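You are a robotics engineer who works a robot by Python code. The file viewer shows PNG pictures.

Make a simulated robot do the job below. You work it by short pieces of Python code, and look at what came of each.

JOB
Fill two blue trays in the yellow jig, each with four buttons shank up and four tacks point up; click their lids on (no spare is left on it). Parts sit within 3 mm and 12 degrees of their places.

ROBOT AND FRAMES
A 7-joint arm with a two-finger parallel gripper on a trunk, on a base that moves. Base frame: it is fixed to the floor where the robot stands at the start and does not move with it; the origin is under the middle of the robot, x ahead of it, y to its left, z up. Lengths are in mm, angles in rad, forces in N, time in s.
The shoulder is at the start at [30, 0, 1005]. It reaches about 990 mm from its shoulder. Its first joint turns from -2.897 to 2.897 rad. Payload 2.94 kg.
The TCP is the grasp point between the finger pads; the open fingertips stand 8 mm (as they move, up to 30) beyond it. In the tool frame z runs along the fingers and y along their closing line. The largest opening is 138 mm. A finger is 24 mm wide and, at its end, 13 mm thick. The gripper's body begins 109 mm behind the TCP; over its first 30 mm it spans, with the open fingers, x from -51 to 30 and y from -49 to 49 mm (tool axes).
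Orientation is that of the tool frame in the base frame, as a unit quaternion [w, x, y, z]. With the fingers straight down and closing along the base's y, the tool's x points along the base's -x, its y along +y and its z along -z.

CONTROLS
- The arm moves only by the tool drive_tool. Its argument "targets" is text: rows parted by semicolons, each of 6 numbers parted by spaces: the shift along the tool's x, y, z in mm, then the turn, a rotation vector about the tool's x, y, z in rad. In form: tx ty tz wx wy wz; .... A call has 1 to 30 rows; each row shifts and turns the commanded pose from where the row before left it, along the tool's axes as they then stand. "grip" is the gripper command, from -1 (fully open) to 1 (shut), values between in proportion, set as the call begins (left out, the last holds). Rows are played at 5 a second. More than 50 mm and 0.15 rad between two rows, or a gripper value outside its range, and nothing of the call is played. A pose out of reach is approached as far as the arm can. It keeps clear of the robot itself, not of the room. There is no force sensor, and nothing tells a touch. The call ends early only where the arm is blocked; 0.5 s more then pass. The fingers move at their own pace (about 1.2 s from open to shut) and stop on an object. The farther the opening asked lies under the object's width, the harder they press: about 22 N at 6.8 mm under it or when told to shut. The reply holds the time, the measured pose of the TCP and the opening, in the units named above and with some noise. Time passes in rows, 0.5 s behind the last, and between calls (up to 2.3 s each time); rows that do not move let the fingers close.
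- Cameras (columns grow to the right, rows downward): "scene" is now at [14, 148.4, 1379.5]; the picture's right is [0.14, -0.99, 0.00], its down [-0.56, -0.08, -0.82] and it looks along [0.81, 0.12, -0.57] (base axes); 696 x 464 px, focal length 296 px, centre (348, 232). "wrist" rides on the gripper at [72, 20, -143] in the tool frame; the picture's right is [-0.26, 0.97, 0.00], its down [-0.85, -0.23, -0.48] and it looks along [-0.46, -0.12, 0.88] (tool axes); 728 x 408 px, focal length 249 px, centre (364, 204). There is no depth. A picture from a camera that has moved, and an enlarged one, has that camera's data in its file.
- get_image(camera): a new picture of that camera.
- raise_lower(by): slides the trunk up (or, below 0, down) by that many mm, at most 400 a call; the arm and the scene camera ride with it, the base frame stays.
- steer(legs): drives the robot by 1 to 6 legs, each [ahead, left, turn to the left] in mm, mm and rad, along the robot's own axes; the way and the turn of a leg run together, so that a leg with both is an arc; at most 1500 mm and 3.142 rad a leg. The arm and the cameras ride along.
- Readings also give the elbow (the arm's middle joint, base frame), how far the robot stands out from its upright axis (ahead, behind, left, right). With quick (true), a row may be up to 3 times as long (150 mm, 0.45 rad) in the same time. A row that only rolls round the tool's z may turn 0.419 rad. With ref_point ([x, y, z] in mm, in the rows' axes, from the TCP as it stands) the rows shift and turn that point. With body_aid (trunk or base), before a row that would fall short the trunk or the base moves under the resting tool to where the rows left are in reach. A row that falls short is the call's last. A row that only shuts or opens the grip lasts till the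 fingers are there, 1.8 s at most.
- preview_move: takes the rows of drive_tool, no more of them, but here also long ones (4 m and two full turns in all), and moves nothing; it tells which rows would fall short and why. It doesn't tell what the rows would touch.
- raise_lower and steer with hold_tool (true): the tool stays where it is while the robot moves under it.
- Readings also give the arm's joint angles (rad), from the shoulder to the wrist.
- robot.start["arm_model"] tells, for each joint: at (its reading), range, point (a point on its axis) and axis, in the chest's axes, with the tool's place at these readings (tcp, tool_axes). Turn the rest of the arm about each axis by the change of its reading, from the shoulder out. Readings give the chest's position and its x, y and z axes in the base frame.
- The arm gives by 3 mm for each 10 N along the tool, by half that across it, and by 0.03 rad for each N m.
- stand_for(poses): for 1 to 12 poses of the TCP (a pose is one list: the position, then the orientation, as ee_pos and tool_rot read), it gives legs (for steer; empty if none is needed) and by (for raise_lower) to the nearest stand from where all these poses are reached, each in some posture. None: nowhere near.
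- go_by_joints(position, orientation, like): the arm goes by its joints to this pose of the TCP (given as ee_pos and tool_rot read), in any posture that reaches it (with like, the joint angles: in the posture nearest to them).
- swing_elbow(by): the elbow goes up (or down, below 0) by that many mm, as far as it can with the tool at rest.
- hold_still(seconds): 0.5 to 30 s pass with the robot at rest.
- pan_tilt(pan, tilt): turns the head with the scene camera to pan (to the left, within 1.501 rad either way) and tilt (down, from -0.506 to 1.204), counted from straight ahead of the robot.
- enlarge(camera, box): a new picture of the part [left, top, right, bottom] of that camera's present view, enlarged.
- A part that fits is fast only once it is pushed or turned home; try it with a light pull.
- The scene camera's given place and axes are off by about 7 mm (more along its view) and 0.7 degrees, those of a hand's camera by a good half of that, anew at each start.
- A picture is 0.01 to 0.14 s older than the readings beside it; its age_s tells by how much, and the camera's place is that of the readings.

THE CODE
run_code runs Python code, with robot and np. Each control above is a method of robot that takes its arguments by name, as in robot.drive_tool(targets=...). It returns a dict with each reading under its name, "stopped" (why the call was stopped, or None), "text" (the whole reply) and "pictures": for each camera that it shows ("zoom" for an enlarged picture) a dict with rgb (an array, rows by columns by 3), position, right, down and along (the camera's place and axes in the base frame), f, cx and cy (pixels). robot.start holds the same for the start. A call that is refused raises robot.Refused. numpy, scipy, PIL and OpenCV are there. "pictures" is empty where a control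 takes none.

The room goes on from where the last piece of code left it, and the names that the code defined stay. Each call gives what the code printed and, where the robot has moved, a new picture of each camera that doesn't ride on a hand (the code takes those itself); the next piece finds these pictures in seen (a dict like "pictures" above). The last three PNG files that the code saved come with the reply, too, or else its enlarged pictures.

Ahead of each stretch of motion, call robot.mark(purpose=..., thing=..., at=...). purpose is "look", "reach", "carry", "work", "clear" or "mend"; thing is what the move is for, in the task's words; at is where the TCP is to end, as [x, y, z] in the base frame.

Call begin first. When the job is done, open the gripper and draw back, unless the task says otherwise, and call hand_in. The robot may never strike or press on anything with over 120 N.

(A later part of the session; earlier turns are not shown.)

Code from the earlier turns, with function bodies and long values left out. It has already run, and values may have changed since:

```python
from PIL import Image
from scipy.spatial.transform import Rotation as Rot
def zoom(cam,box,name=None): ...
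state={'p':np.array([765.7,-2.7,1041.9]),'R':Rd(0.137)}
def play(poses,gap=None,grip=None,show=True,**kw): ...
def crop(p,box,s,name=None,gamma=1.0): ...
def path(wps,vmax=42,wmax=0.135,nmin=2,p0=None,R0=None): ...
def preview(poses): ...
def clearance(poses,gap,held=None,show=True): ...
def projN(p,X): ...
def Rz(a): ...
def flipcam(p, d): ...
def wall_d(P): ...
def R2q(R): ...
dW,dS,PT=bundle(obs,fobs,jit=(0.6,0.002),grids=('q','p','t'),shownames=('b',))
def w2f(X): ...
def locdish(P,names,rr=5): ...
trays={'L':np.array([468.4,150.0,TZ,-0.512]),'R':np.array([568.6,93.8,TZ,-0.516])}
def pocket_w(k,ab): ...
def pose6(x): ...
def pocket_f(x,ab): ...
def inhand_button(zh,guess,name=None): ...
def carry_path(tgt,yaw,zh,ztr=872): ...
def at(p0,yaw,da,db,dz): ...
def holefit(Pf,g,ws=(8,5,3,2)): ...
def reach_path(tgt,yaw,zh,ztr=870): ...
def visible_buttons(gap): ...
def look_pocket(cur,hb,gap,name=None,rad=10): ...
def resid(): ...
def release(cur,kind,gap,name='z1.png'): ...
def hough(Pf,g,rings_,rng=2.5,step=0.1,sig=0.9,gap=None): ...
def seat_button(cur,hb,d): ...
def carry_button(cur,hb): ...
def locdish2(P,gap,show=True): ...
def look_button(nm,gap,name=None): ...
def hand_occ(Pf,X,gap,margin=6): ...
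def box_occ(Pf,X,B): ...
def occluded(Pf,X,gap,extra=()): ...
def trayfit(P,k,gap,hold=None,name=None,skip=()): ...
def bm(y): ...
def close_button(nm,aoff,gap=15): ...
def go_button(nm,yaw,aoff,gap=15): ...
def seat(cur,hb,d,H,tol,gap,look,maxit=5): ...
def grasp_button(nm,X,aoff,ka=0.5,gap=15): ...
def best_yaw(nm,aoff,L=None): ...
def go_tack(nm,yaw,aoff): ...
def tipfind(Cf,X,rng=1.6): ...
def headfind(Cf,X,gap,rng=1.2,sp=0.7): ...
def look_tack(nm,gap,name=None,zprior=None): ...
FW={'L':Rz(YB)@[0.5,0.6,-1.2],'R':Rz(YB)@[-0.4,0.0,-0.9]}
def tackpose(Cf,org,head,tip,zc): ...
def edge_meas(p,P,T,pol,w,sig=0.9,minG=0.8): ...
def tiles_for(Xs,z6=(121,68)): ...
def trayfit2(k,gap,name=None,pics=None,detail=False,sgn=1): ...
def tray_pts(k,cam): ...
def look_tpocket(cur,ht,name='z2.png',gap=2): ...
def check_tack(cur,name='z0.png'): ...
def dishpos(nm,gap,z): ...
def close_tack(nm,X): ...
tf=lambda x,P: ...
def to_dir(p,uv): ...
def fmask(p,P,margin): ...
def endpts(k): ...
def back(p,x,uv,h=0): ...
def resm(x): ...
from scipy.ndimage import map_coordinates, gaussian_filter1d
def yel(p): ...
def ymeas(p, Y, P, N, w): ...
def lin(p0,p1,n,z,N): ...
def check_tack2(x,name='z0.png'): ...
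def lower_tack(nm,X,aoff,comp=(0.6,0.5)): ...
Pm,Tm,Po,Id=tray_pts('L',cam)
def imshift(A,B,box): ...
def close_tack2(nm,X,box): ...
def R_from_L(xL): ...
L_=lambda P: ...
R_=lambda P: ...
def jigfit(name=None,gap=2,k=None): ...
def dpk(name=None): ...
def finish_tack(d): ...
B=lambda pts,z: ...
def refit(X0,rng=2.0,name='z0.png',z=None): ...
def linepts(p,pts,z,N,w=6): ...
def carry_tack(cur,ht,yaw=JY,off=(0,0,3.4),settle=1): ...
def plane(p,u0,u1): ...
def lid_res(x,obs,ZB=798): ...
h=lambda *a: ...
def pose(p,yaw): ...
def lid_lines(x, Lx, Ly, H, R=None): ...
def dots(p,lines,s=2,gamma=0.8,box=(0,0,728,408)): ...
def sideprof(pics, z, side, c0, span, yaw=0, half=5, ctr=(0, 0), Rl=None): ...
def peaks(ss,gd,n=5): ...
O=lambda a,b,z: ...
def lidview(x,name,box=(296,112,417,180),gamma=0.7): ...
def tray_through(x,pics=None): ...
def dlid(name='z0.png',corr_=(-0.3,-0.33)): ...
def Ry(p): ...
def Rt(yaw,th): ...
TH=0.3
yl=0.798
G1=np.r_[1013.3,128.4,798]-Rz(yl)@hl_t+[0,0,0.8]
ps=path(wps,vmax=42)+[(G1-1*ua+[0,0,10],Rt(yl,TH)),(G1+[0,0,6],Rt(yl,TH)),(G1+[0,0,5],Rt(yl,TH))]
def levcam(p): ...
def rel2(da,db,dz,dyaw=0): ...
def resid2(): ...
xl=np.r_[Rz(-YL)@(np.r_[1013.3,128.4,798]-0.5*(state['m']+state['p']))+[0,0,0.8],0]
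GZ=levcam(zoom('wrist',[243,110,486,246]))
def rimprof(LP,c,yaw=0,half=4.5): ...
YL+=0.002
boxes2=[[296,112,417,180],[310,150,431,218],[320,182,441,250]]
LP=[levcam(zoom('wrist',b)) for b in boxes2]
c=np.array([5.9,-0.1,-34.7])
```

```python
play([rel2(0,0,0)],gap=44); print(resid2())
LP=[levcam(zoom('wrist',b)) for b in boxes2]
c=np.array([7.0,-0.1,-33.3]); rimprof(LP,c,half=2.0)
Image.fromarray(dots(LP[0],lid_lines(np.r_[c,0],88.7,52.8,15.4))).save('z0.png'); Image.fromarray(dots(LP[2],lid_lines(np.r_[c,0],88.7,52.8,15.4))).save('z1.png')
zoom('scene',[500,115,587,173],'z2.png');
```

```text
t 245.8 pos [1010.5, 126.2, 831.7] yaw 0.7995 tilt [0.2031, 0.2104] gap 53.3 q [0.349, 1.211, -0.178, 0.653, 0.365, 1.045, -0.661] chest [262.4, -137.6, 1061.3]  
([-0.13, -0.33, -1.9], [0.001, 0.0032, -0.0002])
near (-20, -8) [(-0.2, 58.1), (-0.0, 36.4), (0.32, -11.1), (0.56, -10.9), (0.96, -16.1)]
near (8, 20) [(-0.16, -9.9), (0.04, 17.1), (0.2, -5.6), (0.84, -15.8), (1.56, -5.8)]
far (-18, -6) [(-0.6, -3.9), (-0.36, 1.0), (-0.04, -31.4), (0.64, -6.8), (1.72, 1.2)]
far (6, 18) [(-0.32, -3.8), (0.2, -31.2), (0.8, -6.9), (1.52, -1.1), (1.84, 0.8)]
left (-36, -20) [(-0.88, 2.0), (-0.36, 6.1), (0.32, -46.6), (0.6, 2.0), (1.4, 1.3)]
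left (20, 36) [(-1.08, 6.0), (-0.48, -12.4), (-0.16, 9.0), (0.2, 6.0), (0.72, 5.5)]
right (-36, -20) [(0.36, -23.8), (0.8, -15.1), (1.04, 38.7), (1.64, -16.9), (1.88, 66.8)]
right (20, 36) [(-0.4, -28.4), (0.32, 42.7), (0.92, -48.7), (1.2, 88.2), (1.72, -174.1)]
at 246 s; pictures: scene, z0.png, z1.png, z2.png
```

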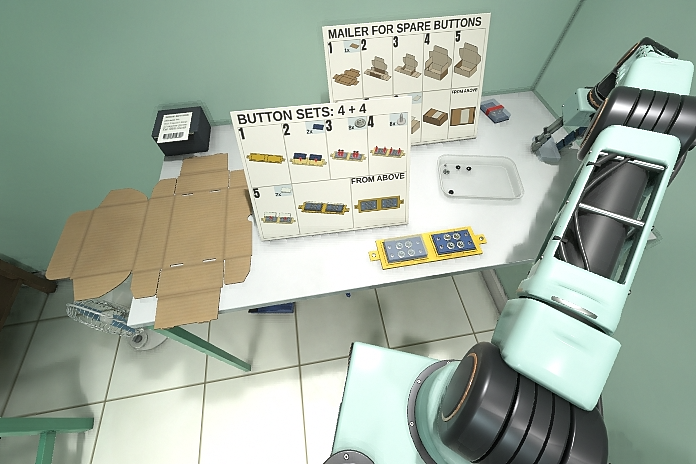

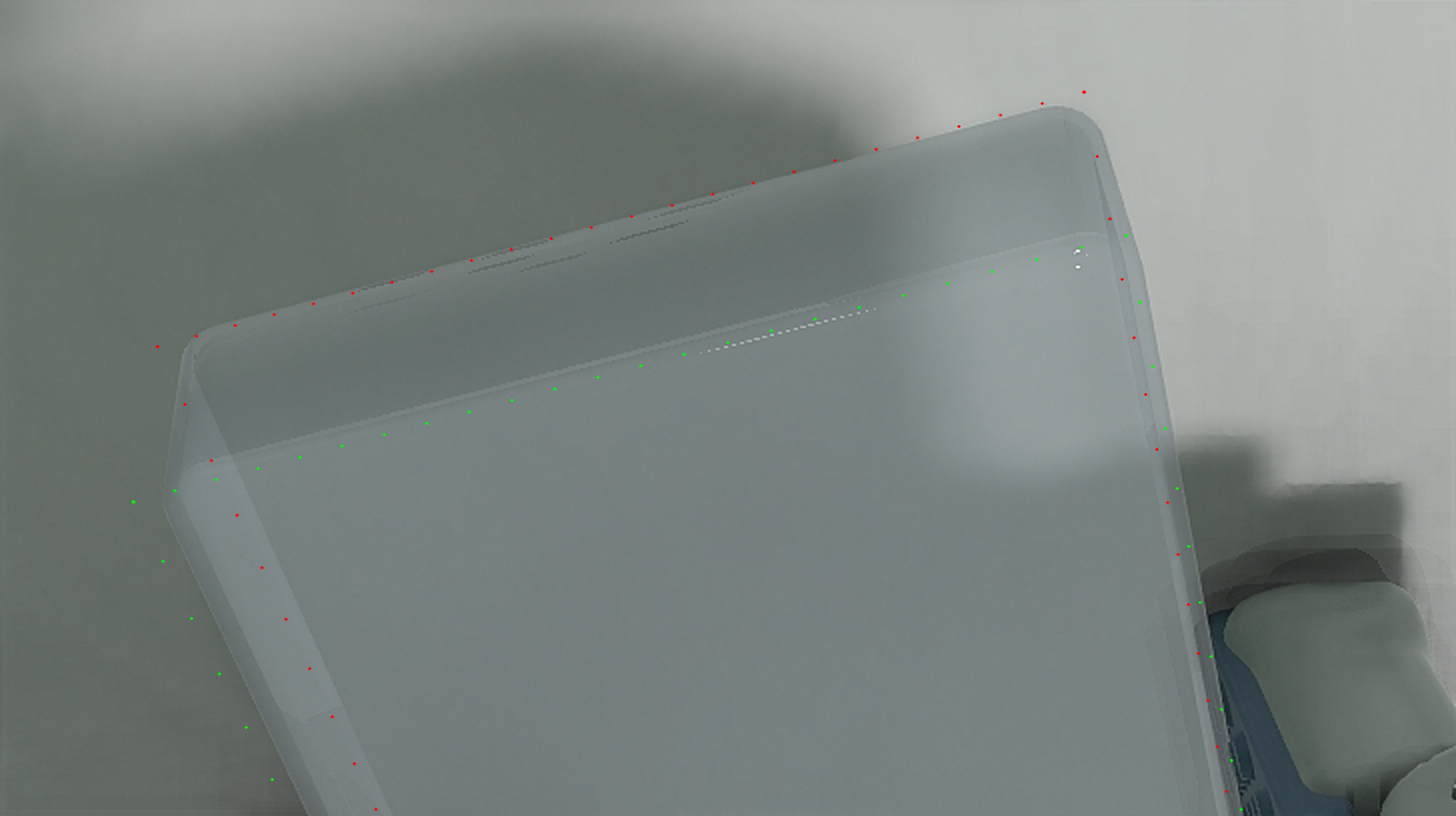

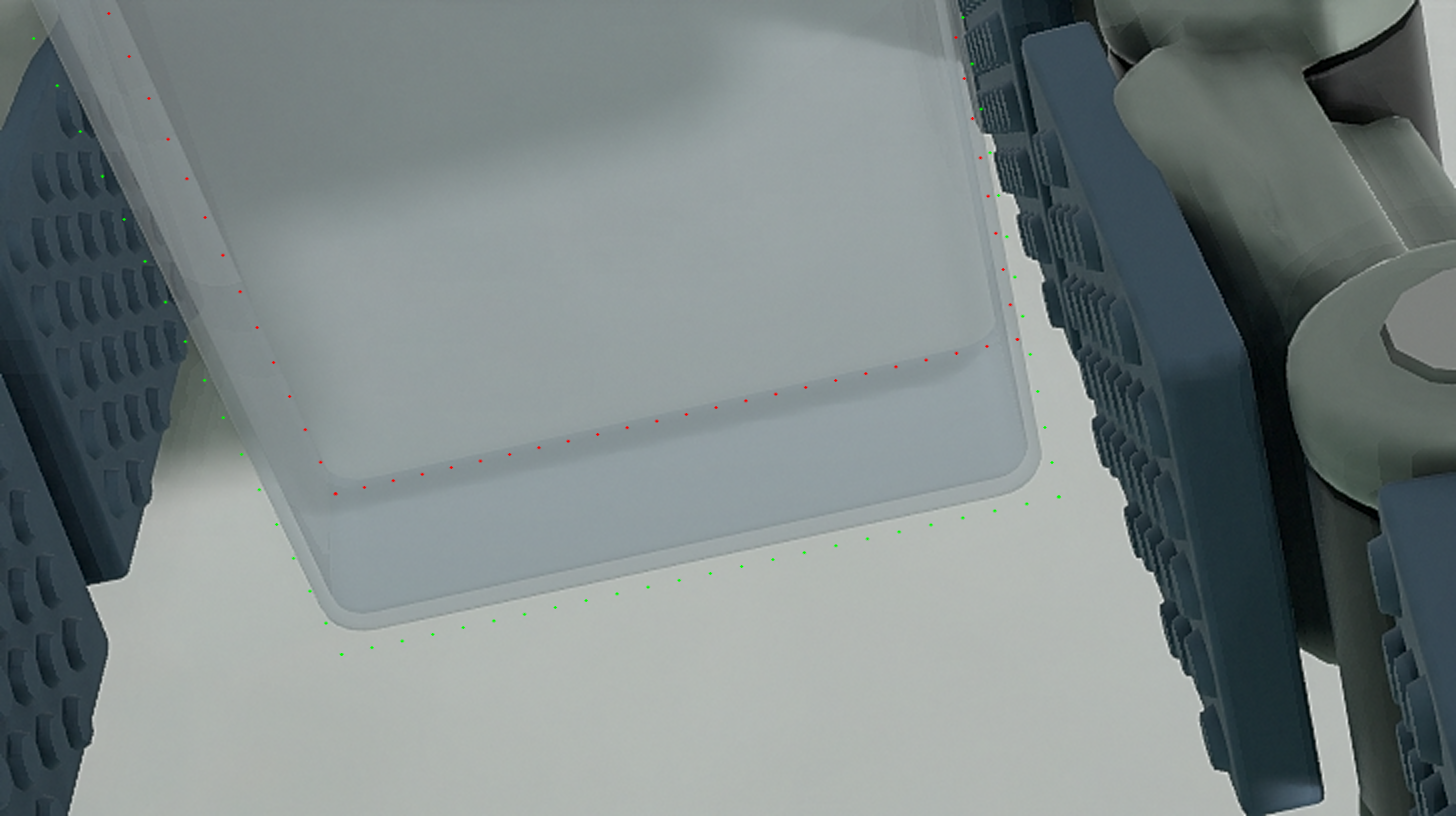

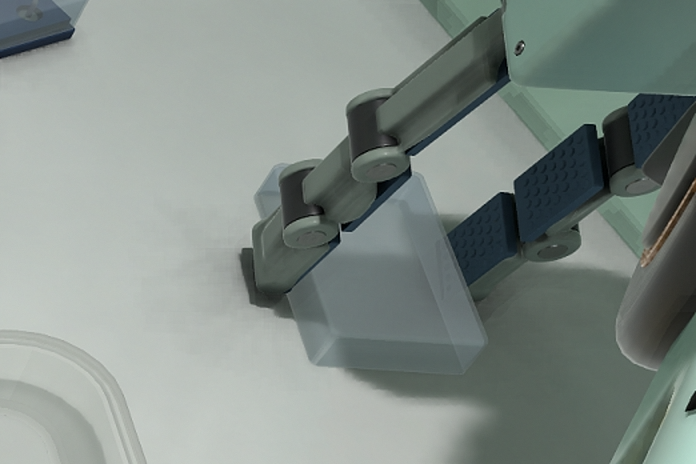

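```python
hl=np.array([7.0,-0.1,-33.2]); hyaw=-0.012; k='R'; yaw=-0.512
tgt=trays[k][:3]-Rz(yaw)@np.r_[hl[:2],0]-FW[k]; tgt[2]-=hl[2]
p0=state['p'].copy(); y0=YL; ua=Rz(y0)@[1,0,0]
O=lambda a,b,z:tgt+Rz(yaw)@np.array([a,b,z],float)
wps=[(p0+[-1,-0.5,14],Rt(y0,TH)),(p0+[-24,-10,42],Rt(y0-0.02,TH)),(np.r_[860,92,888],Rt(0.48,TH)),(np.r_[690,84,888],Rt(-0.22,TH)),
     (O(12,4,32),Rt(yaw+0.01,TH)),(O(0,0,17),Rt(yaw,TH))]
ps=path(wps,vmax=42)+[(O(0,0,10),Rt(yaw,TH)),(O(0,0,6.5),Rt(yaw,TH)),(O(0,0,5.5),Rt(yaw,TH))]
cl=clearance(ps,53); t=preview(ps)
assert 'every row' in t and min([v[0] for v in cl.values()]+[99])>12
robot.mark(purpose='carry',thing='lid onto the right tray',at=[float(v) for v in tgt-[0,0,3.3]])
play(ps); YL=yaw; print(resid2())
x=np.r_[Rz(-YL)@(trays['R'][:3]-0.5*(state['m']+state['p']))+[0,0,0.9],-0.012]; print(x,x[:3]-hl)
def lidview2(x,p,name,gamma=0.7):
    Ls=[(P,(0,255,0)) for P,c in lid_lines(np.r_[hl,hyaw],88.7,52.8,16.4)[:4]]+[(P,(255,0,0)) for P,c in lid_lines(x[:4],83.7,47.94,0)[:4]]+[(tf(x,Pm[Id<8])[::3],(255,0,0))]
    Image.fromarray(dots(p,Ls,gamma=gamma)).save(name)
LQ=[levcam(zoom('wrist',b)) for b in boxes2]
lidview2(x,LQ[0],'z0.png'); lidview2(x,LQ[2],'z1.png')
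```

```text
{'card1': (65, 16, [16.0, 60.0, -14.0]), 'wallR': (52, 0, [-16.0, -60.0, 4.0])}
18 rows: every row is in reach
t 249.6 pos [562.6, 97.4, 853.2] yaw -0.5107 tilt [0.2578, -0.147] gap 53.3 q [-1.141, 0.473, -1.044, 2.367, 0.248, 0.468, 1.131] chest [262.4, -137.6, 1061.1]  
([-0.28, -0.18, 1.6], [-0.0021, -0.0013, 0.0006])
[  6.86  -0.29 -39.5   -0.01] [-0.14 -0.19 -6.3 ]
at 250 s; pictures: scene, z0.png, z1.png
```

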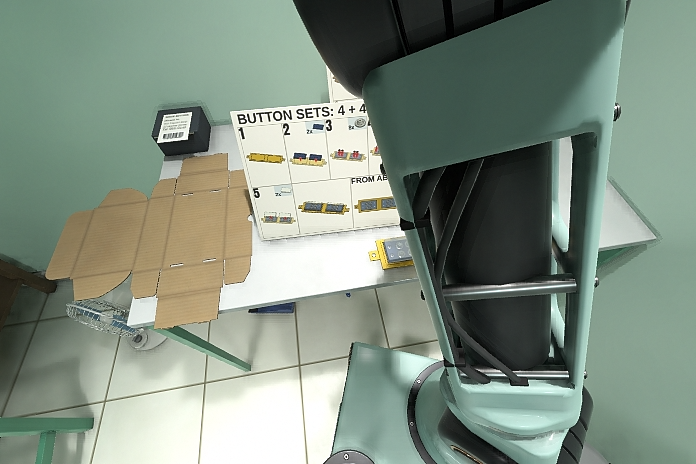

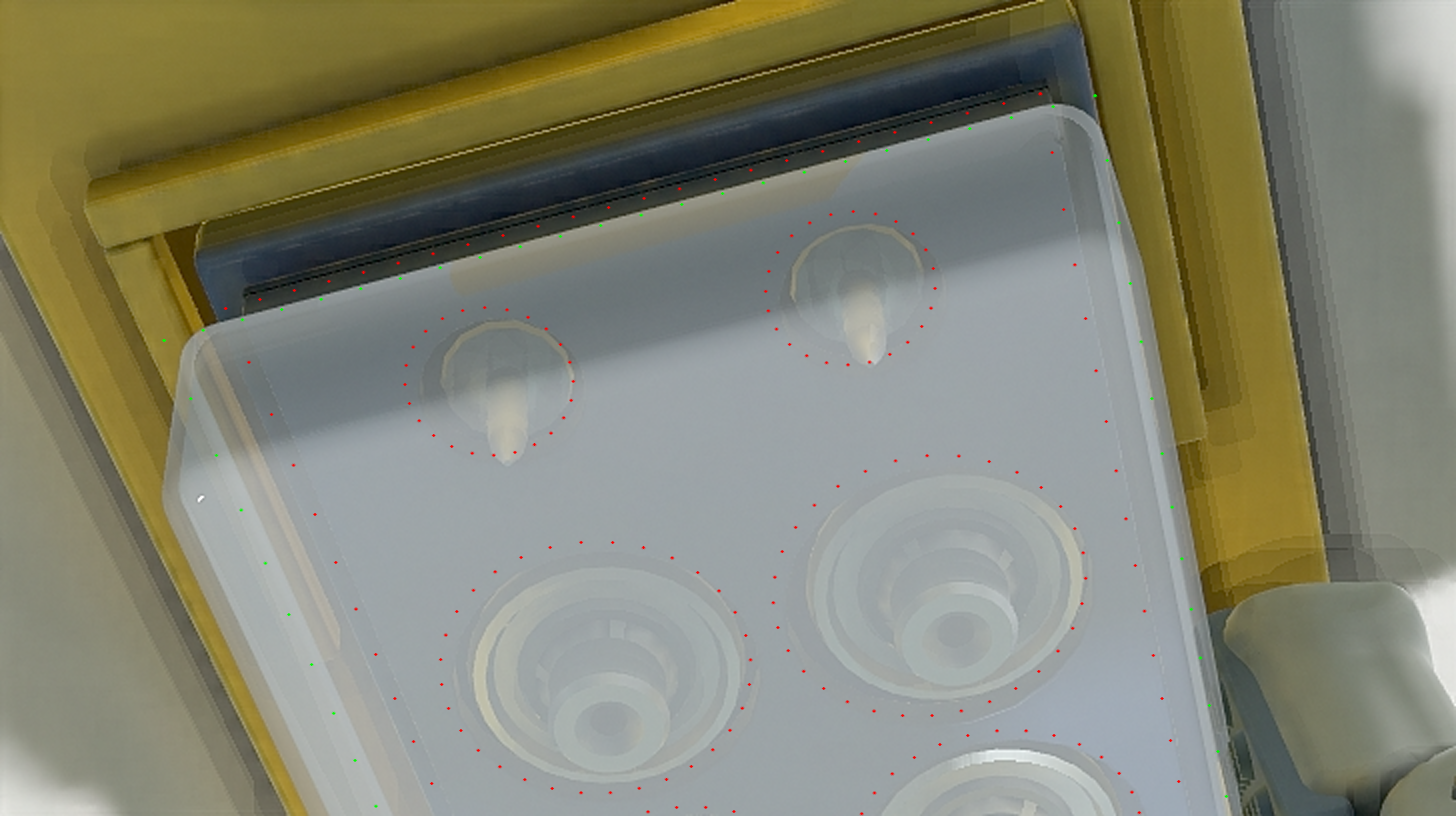

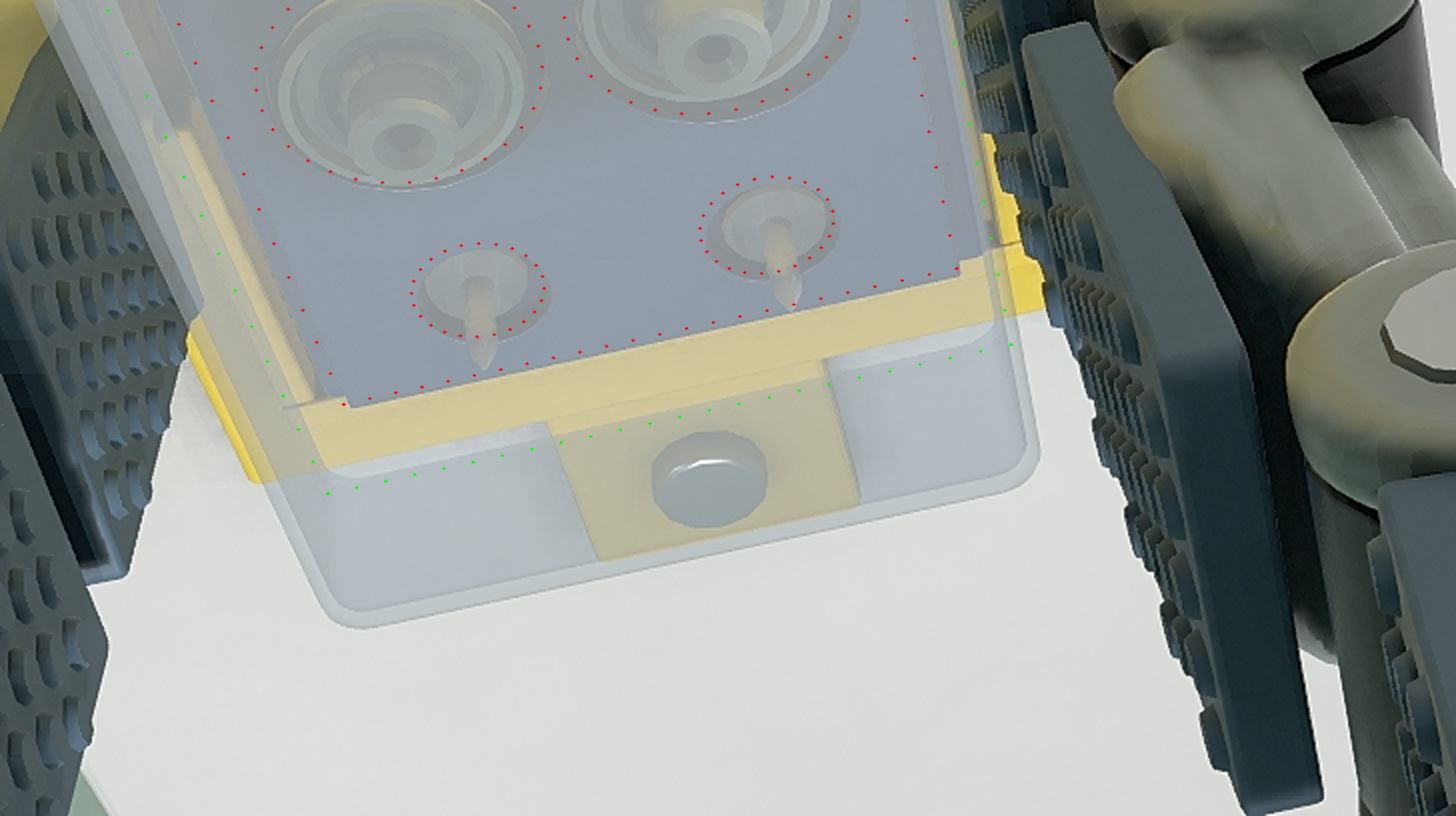

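```python
x1=x+[0.5,0.7,0,0]
tray_through(x1,LQ); print('lid'); rimprof(LQ,hl,yaw=hyaw,half=1.0)
Image.fromarray(np.hstack([crop(LQ[0],[90,120,250,260],4,None,1.0),crop(LQ[0],[440,20,600,160],4,None,1.0)])).save('z0.png')
```

```text
near (-20, -10) [(-1.52, 92.3), (-1.36, -84.7), (-0.88, 82.7), (0.24, 452.3)]
near (10, 21) [(-1.4, 111.8), (-1.24, -71.4), (-0.72, 85.2), (0.24, 438.7)]
far (-20, -10) [(-0.08, -28.7), (0.28, 196.6), (0.6, -30.9), (1.24, 9.2)]
far (10, 20) [(0.08, -32.2), (0.4, 198.1), (0.76, -41.4), (1.08, 11.8)]
right (-39, -25) [(-0.28, 20.4), (-0.12, -50.3), (1.24, -12.5), (1.48, 138.6)]
right (25, 39) [(-0.64, -16.6), (-0.36, -16.5), (1.4, 64.2), (1.72, -19.4)]
left (-39, -25) [(-1.48, 21.6), (-1.28, -10.8), (-1.08, -3.8), (-0.12, 24.1)]
left (25, 39) [(-1.84, -29.3), (-1.64, 16.1), (-1.48, -9.7), (-0.32, 13.3)]
lid
near (-20, -8) [(-0.92, 11.4), (-0.68, 15.6), (-0.2, 458.4), (0.04, -14.0), (0.48, -36.6)]
near (8, 20) [(-0.8, 12.7), (-0.64, 13.3), (-0.24, 433.8), (0.48, -37.7), (0.8, -10.2)]
far (-18, -6) [(-0.56, 8.9), (-0.24, -63.9), (0.08, 5.7), (0.44, -6.7), (0.88, 1.6)]
far (6, 18) [(-0.64, 7.9), (-0.28, -56.3), (-0.0, 7.1), (0.36, -7.3), (0.72, 1.4)]
left (-36, -20) [(-0.92, 4.0), (-0.6, 12.0), (0.04, -81.0), (0.6, -8.6), (0.84, -13.5)]
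left (20, 36) [(-0.68, 8.8), (-0.24, -18.6), (-0.04, 80.1), (0.24, -19.0), (0.88, -14.9)]
right (-36, -20) [(-0.64, -5.6), (-0.2, -14.4), (-0.0, 122.0), (0.76, -146.2)]
right (20, 36) [(-0.28, -10.1), (-0.04, 47.7), (0.24, -18.8), (0.48, -24.1), (0.8, -30.8)]
at 250 s; pictures: z0.png
```

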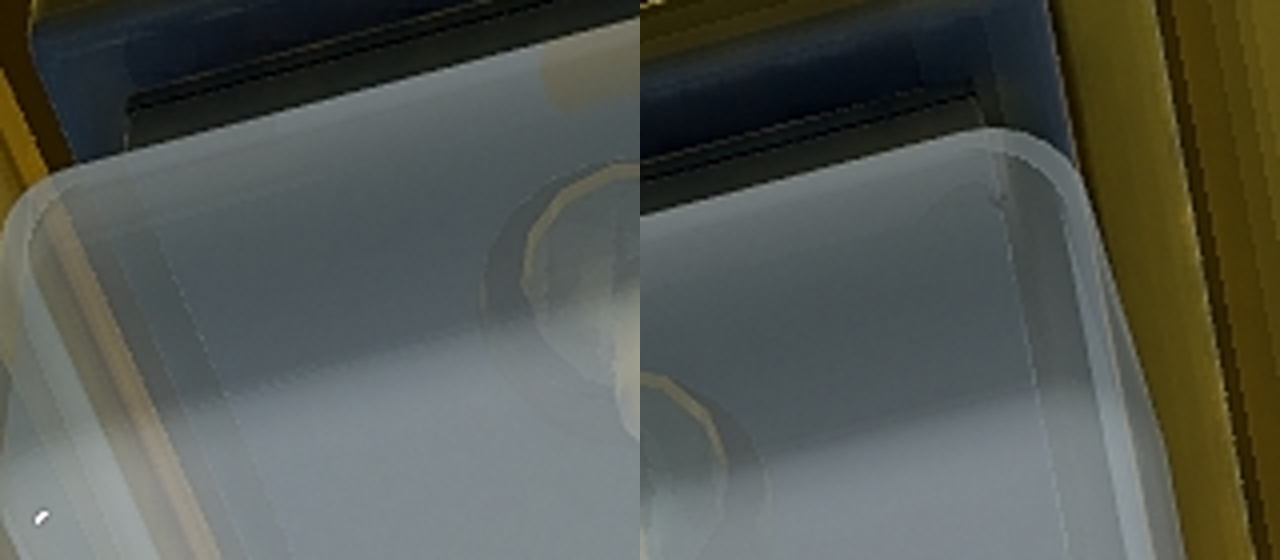

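```python
from scipy.optimize import minimize
from scipy.ndimage import gaussian_filter
def thrufit(pics,x0,show=True):
    GS=[]
    for p in pics:
        g=p['rgb'].astype(float).mean(2); GS.append([(gaussian_filter(g,s_,order=(0,1)),gaussian_filter(g,s_,order=(1,0))) for s_ in(1.6,0.8)])
    sel=(Id!=8); P=Pm[sel]; T=Tm[sel]
    def score(x,lv):
        tot=0
        for p,Gs in zip(pics,GS):
            Q=tf(x,P); uv=projN(p,Q); t=projN(p,Q+0.2*T@Rz(x[3]).T)-uv; t/=np.linalg.norm(t,axis=1)[:,None]
            ok=(uv[:,0]>4)&(uv[:,0]<724)&(uv[:,1]>4)&(uv[:,1]<404); c=[uv[ok,1]-.5,uv[ok,0]-.5]
            gn=-map_coordinates(Gs[lv][0],c,order=1)*t[ok,1]+map_coordinates(Gs[lv][1],c,order=1)*t[ok,0]
            tot+=np.minimum(np.abs(gn),1.5).sum()
        return tot
    sc=np.array([1,1,1,0.02]); res=[]
    for dz in(-1.2,-0.6,0,0.6,1.2):
        best=None
        for da in(-0.5,0,0.5):
            v=np.array([da-0.76*dz,0,dz,0.])
            for lv in(0,1):
                f=lambda w:-score(x0[:4]+np.r_[w[:2],dz,w[2]]*sc,lv); w0=v[[0,1,3]]
                r=minimize(f,w0,method='Nelder-Mead',options=dict(initial_simplex=np.vstack([w0,w0+0.15*np.eye(3)]),xatol=0.01,fatol=0.2)); v=np.r_[r.x[:2],dz,r.x[2]]
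            if best is None or r.fun<best[0]: best=(r.fun,x0[:4]+v*sc)
        res.append(best)
        if show: print(round(-best[0]),np.round(best[1],4).tolist())
    f,x=min(res,key=lambda r:r[0])
    r=minimize(lambda w:-score(x+w*sc,1),np.zeros(4),method='Nelder-Mead',options=dict(initial_simplex=np.vstack([np.zeros(4),[[0.1,0,0,0],[0,0.1,0,0],[-0.23,0,0.3,0],[0,0,0,0.1]]]),xatol=0.01,fatol=0.1))
    return x+r.x*sc
hl=np.array([6.76,-0.1,-33.2])
x=thrufit(LQ,np.array([7.9,0.06,-39.7,-0.0155])); print(np.round(x,4).tolist(),'tray-lid',x[:3]-hl)
lidview2(x,LQ[0],'z0.png'); lidview2(x,LQ[2],'z1.png')
```

```text
1633 [8.9637, -0.1266, -40.9, -0.0135]
1721 [8.4105, -0.0145, -40.3, -0.015]
1707 [7.9573, 0.0895, -39.7, -0.0165]
1635 [7.4795, 0.2283, -39.1, -0.0159]
1385 [7.0901, 0.2567, -38.5, -0.0155]
[8.3996, -0.012, -40.285, -0.0149] tray-lid [ 1.64  0.09 -7.09]
at 250 s; pictures: z0.png, z1.png
```

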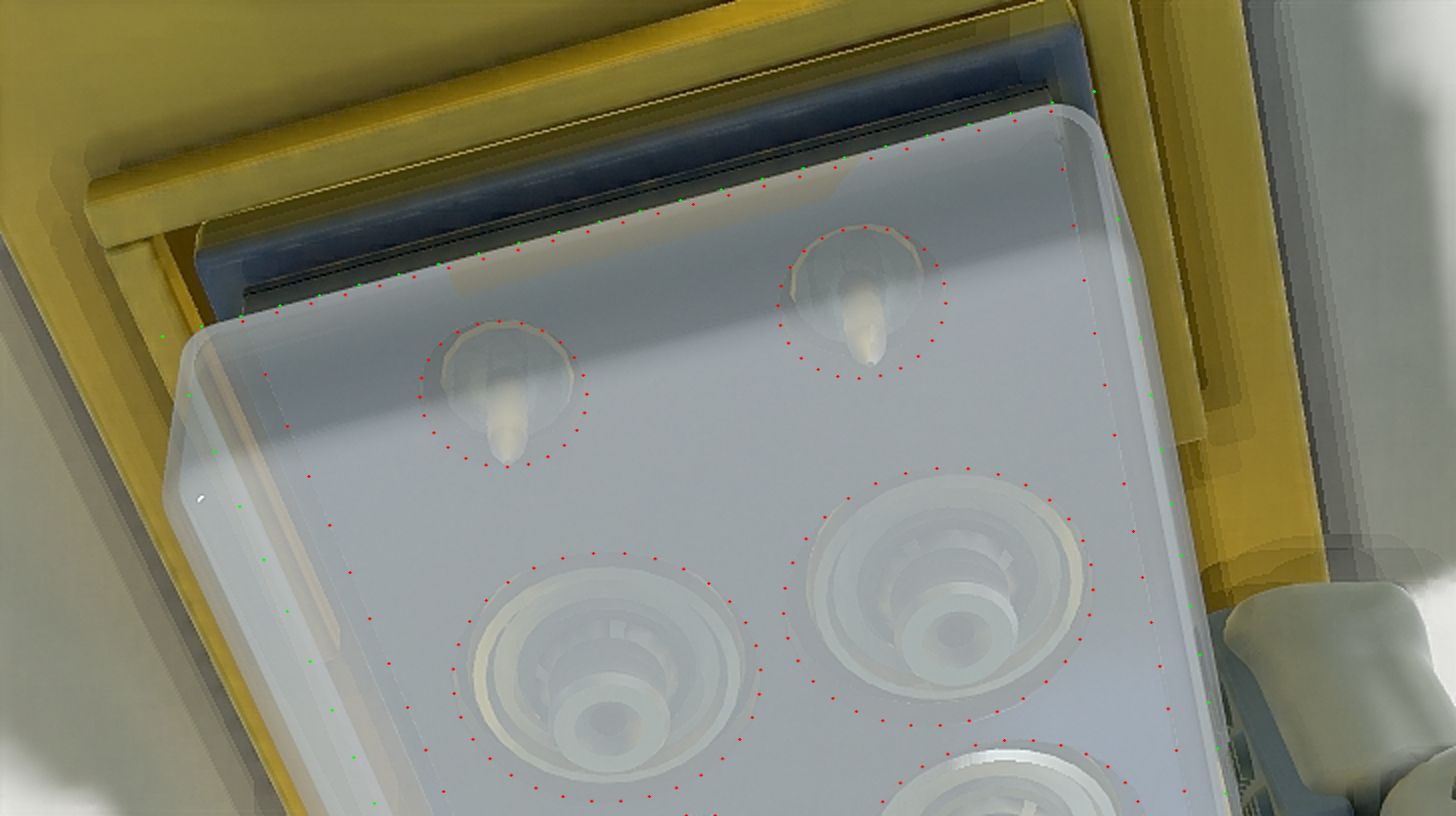

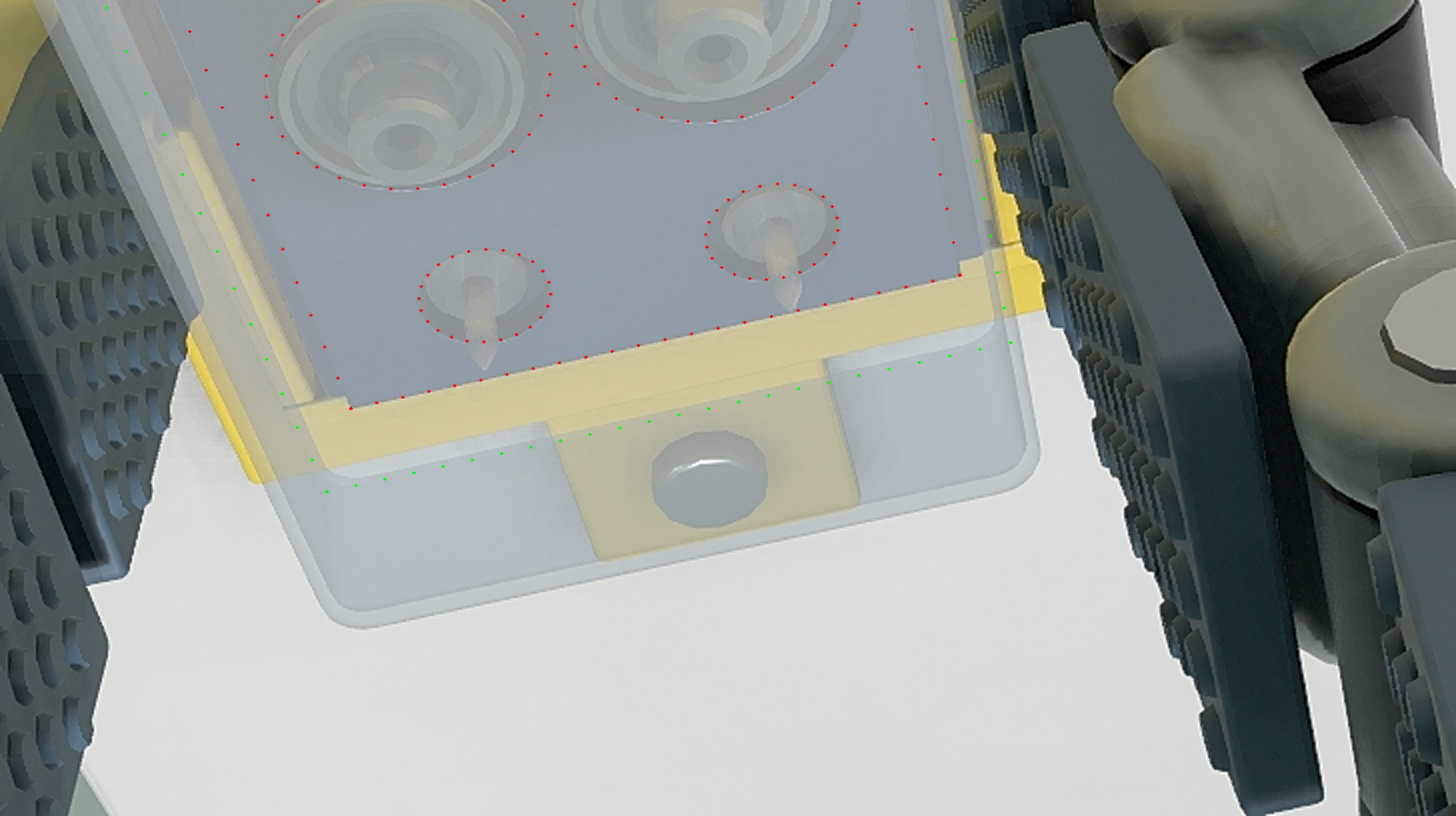

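```python
hl=np.array([7.25,-0.18,-33.85])
def mv2(rows,name='z0.png'):
    global x,YL,LQ
    play([rel2(*r) for r in rows]); r=rows[-1]; dy=r[3] if len(r)>3 else 0; YL+=dy
    LQ=[levcam(zoom('wrist',b)) for b in boxes2]
    x=thrufit(LQ,x-np.r_[r[:3],dy]); print('tray-lid',x[:3]-hl,'yaw %.4f'%(x[3]-hyaw),resid2())
    lidview2(x,LQ[0],'z0.png'); lidview2(x,LQ[2],'z1.png')
mv2([(0.7,0.1,-3.2,-0.001),(1.0,0.15,-4.8,-0.002)])
```

```text
t 250.2 pos [563.3, 97.3, 845.4] yaw -0.5104 tilt [0.2573, -0.1489] gap 53.3 q [-1.112, 0.487, -1.012, 2.367, 0.267, 0.45, 1.117] chest [262.4, -137.4, 1061.1]  
898 [8.6054, -0.6908, -36.685, -0.0138]
938 [8.1221, -0.698, -36.085, -0.0126]
956 [7.3572, -0.651, -35.485, -0.0121]
951 [6.9273, -0.5825, -34.885, -0.0153]
941 [6.6204, -0.7323, -34.285, -0.0138]
tray-lid [ 0.18 -0.48 -1.73] yaw -0.0003 ([-0.62, -0.08, -1.4], [-0.0041, -0.0018, 0.0023])
at 250 s; pictures: scene, z0.png, z1.png
```

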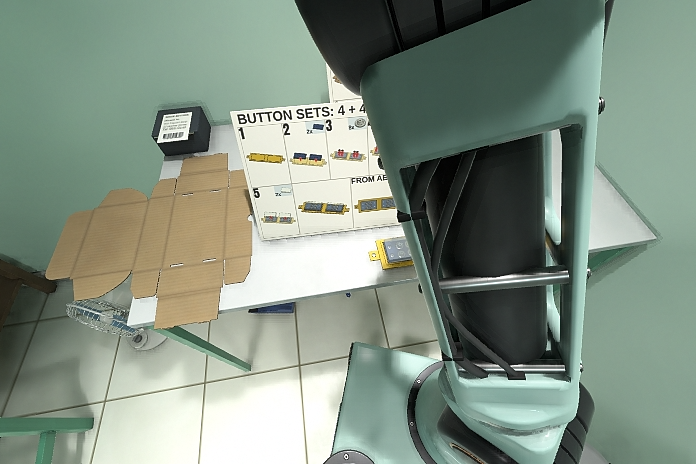

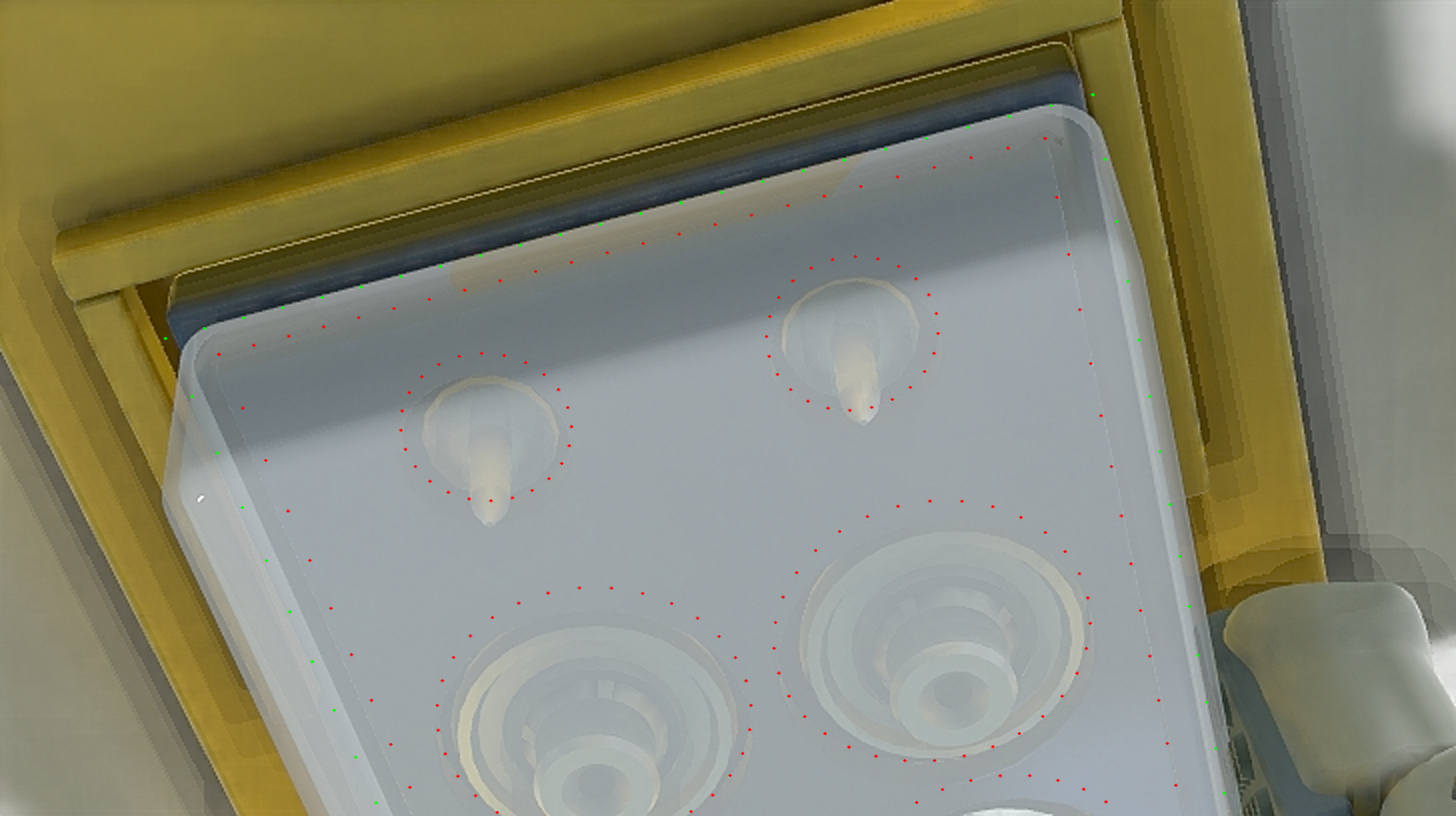

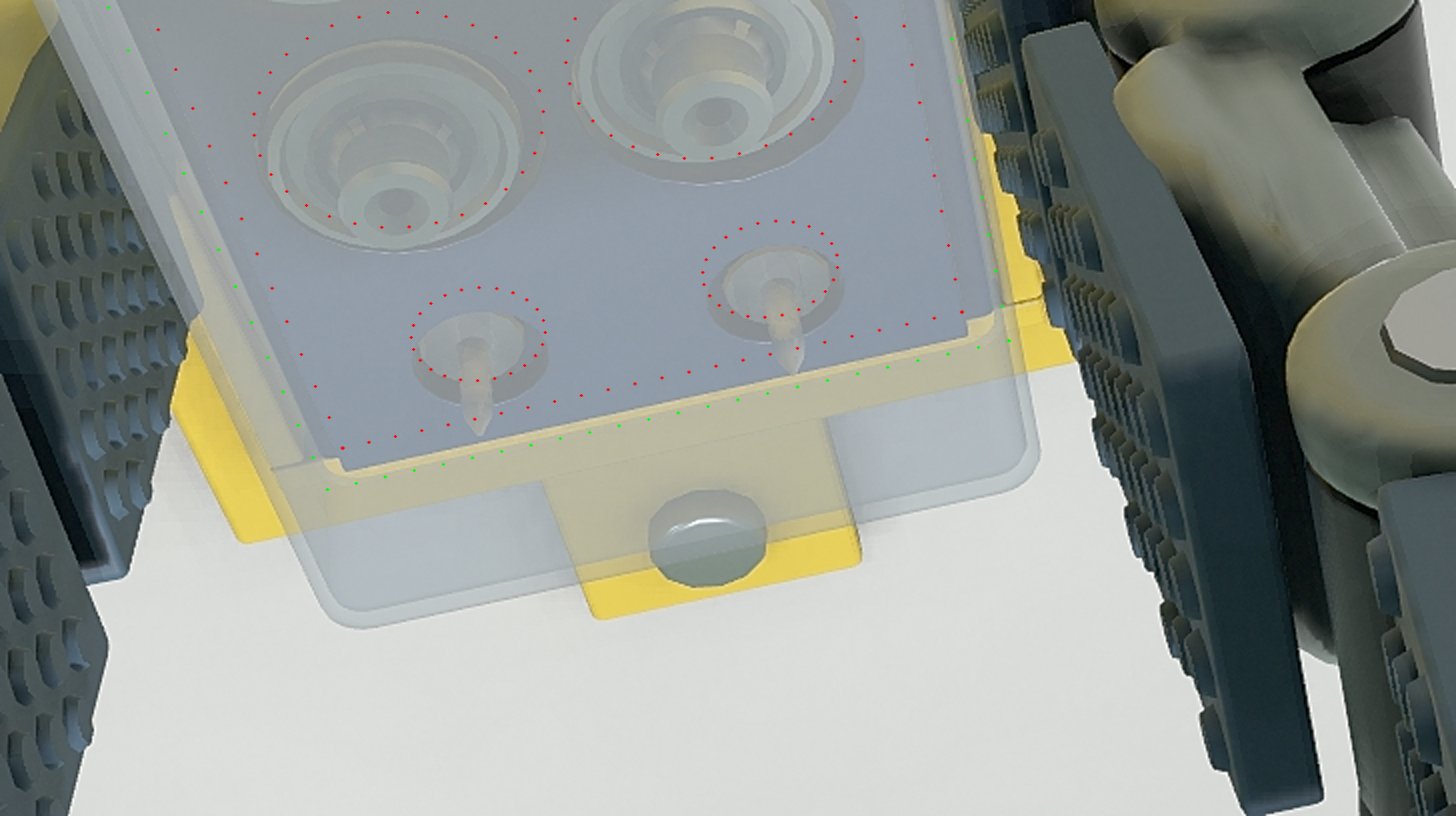

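```python
def coarse(pics,x0,ra=3,rb=2):
    GS=[]
    for p in pics:
        g=p['rgb'].astype(float).mean(2); GS.append((gaussian_filter(g,1.3,order=(0,1)),gaussian_filter(g,1.3,order=(1,0))))
    sel=(Id!=8); P=Pm[sel][::2]; T=Tm[sel][::2]; best=(0,)
    for da in np.arange(-ra,ra+.01,0.25):
        for db in np.arange(-rb,rb+.01,0.25):
            x=x0+[da,db,0,0]; tot=0
            for p,Gs in zip(pics,GS):
                Q=tf(x,P); uv=projN(p,Q); t=projN(p,Q+0.2*T@Rz(x[3]).T)-uv; t/=np.linalg.norm(t,axis=1)[:,None]
                ok=(uv[:,0]>4)&(uv[:,0]<724)&(uv[:,1]>4)&(uv[:,1]<404); c=[uv[ok,1]-.5,uv[ok,0]-.5]
                tot+=np.minimum(np.abs(-map_coordinates(Gs[0],c,order=1)*t[ok,1]+map_coordinates(Gs[1],c,order=1)*t[ok,0]),1.5).sum()
            if tot>best[0]: best=(tot,x)
    return best[1]
x=thrufit(LQ,coarse(LQ,np.array([8,-0.4,-34.0,-0.013]))); print('tray-lid',x[:3]-hl,'yaw %.4f'%(x[3]-hyaw))
lidview2(x,LQ[0],'z0.png'); lidview2(x,LQ[2],'z1.png'); tray_through(x,LQ); rimprof(LQ,np.array([6.76,-0.1,-33.2]),yaw=hyaw,half=0.6)
```

```text
1402 [9.4966, -0.7539, -35.2, -0.0129]
1488 [8.8409, -0.7926, -34.6, -0.013]
1588 [8.2915, -0.8039, -34.0, -0.0093]
1695 [7.7193, -0.6968, -33.4, -0.01]
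1709 [7.2492, -0.5714, -32.8, -0.0111]
tray-lid [-0.01 -0.39  1.06] yaw 0.0009
near (-20, -10) [(-1.92, -18.8), (-1.52, -16.9), (-1.24, -8.6), (-0.88, -14.1)]
near (10, 21) [(-1.88, -18.4), (-1.48, -13.9), (-1.0, -14.4), (0.12, -6.4)]
far (-20, -10) [(-0.48, -28.6), (-0.16, 195.2), (0.2, -35.6), (0.84, -53.1)]
far (10, 20) [(-0.4, -27.4), (-0.08, 184.1), (0.24, -29.6), (0.76, -50.0)]
right (-39, -25) [(-0.12, 19.5), (0.04, -43.8), (0.56, 6.3), (1.88, -5.4)]
right (25, 39) [(-0.24, -14.8), (-0.0, -16.6), (0.64, 6.2), (1.76, -13.3)]
left (-39, -25) [(-1.96, -18.6), (-1.72, 15.5), (-1.0, -124.4), (0.04, 21.6)]
left (25, 39) [(-1.64, 12.2), (-1.16, -79.4), (-0.88, 3.7), (0.04, 17.7)]
near (-20, -8) [(-0.56, 1.1), (-0.36, -44.9), (0.04, 501.5), (0.28, -19.2), (0.52, -13.8)]
near (8, 20) [(-0.48, -50.3), (-0.24, -39.1), (-0.0, 496.7), (0.24, -19.1), (0.52, -16.2)]
far (-18, -6) [(-0.52, -20.5), (-0.28, 17.1), (0.04, -51.7), (0.32, 8.1), (0.56, -2.7)]
far (6, 18) [(-0.56, -17.2), (-0.36, 11.6), (-0.04, -50.0), (0.24, 8.5), (0.52, -4.5)]
left (-36, -20) [(-0.52, 9.5), (-0.2, 10.3), (0.04, -122.5), (0.28, 4.5), (0.52, -2.2)]
left (20, 36) [(-0.52, 13.9), (-0.04, -85.4), (0.24, 3.8), (0.48, 4.0)]
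right (-36, -20) [(-0.48, -2.8), (-0.2, -11.2), (-0.0, 117.1), (0.32, -43.2)]
right (20, 36) [(-0.36, -11.9), (-0.04, 59.8), (0.52, -55.4)]
at 250 s; pictures: z0.png, z1.png
```

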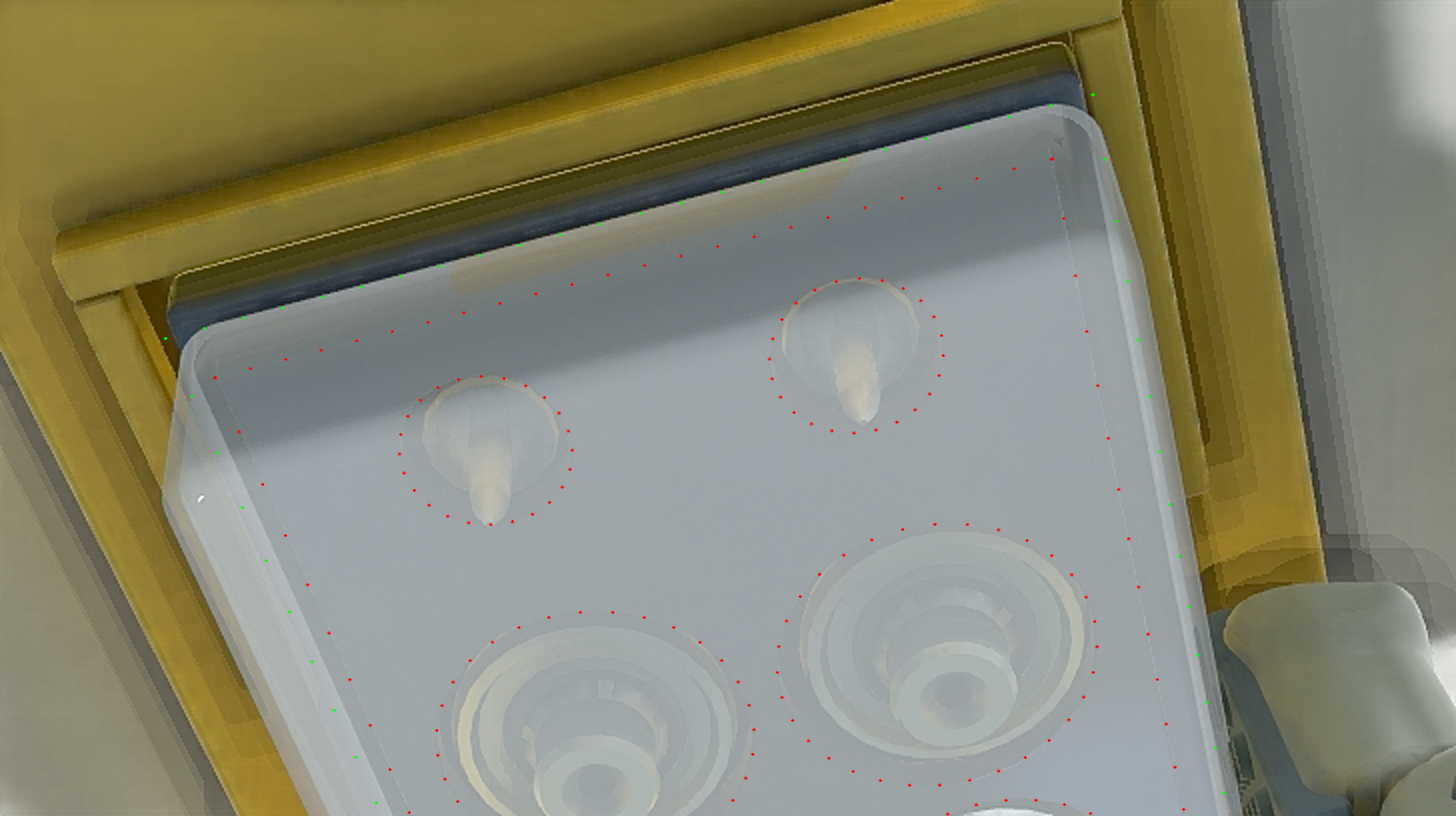

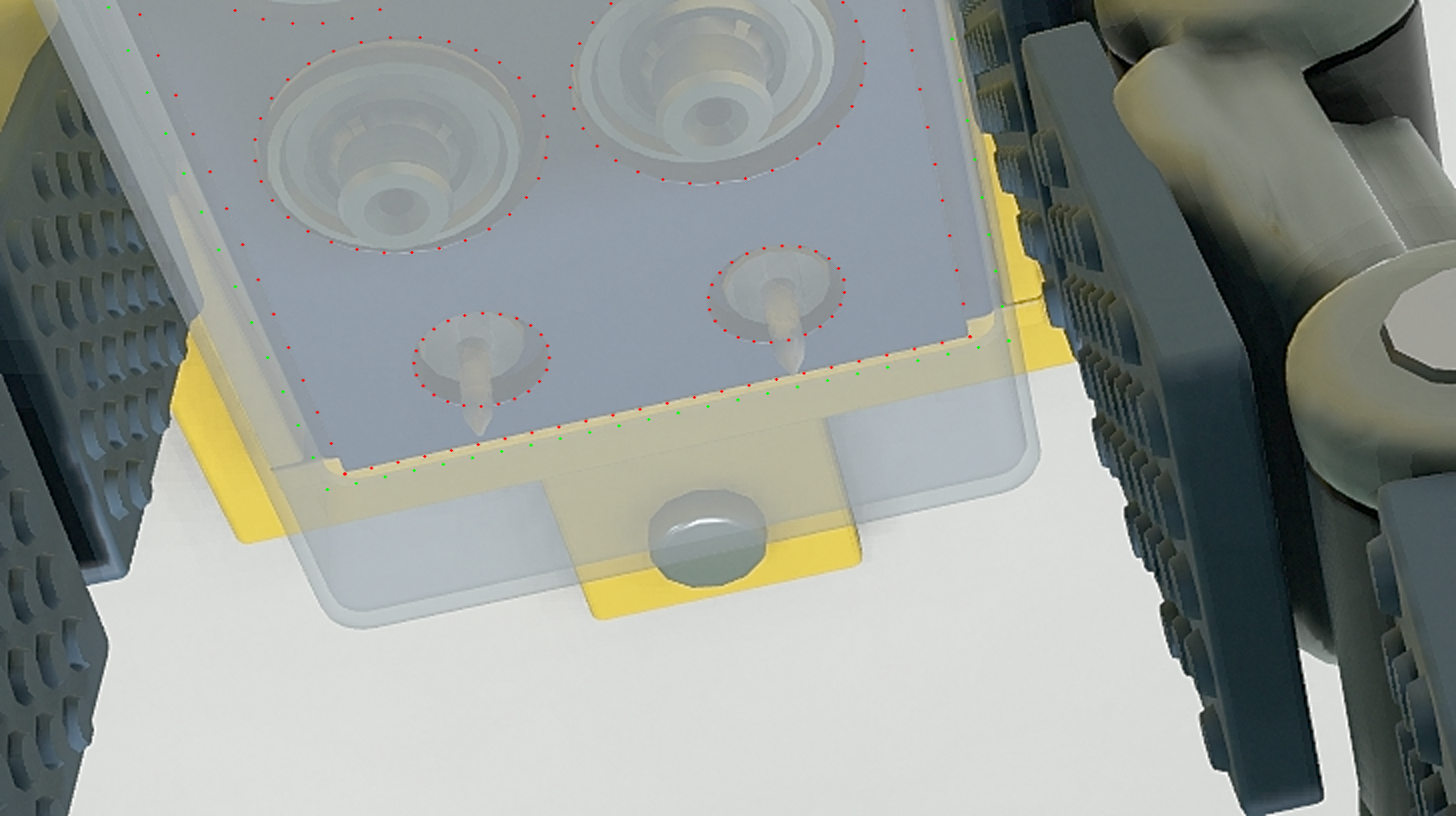

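```python
def mv2(rows):
    global x,YL,LQ
    play([rel2(*r) for r in rows]); r=rows[-1]; dy=r[3] if len(r)>3 else 0; YL+=dy; meas2(x-np.r_[r[:3],dy]*[1,1,0,1])
def meas2(x0,show=False):
    global x,LQ
    LQ=[levcam(zoom('wrist',b)) for b in boxes2]
    x=thrufit(LQ,coarse(LQ,x0,4,1.5),show); x=thrufit(LQ,x,show); print('tray-lid',x[:3]-hl,'yaw %.4f'%(x[3]-hyaw),resid2())
    lidview2(x,LQ[0],'z0.png'); lidview2(x,LQ[2],'z1.png')
play([rel2(0,-0.1,-1.5),rel2(0,-0.15,-3.2)]); meas2(x+[0,0,1.5,0])
```

```text
t 251.0 pos [565.0, 97.0, 843.6] yaw -0.5110 tilt [0.2583, -0.1451] gap 53.3 q [-1.103, 0.489, -1.005, 2.37, 0.271, 0.44, 1.114] chest [262.3, -137.6, 1061.1]  
tray-lid [0.11 0.1  2.49] yaw 0.0056 ([1.01, 0.65, 0.0], [-0.0002, -0.0008, 0.0029])
at 251 s; pictures: scene, z0.png, z1.png
```

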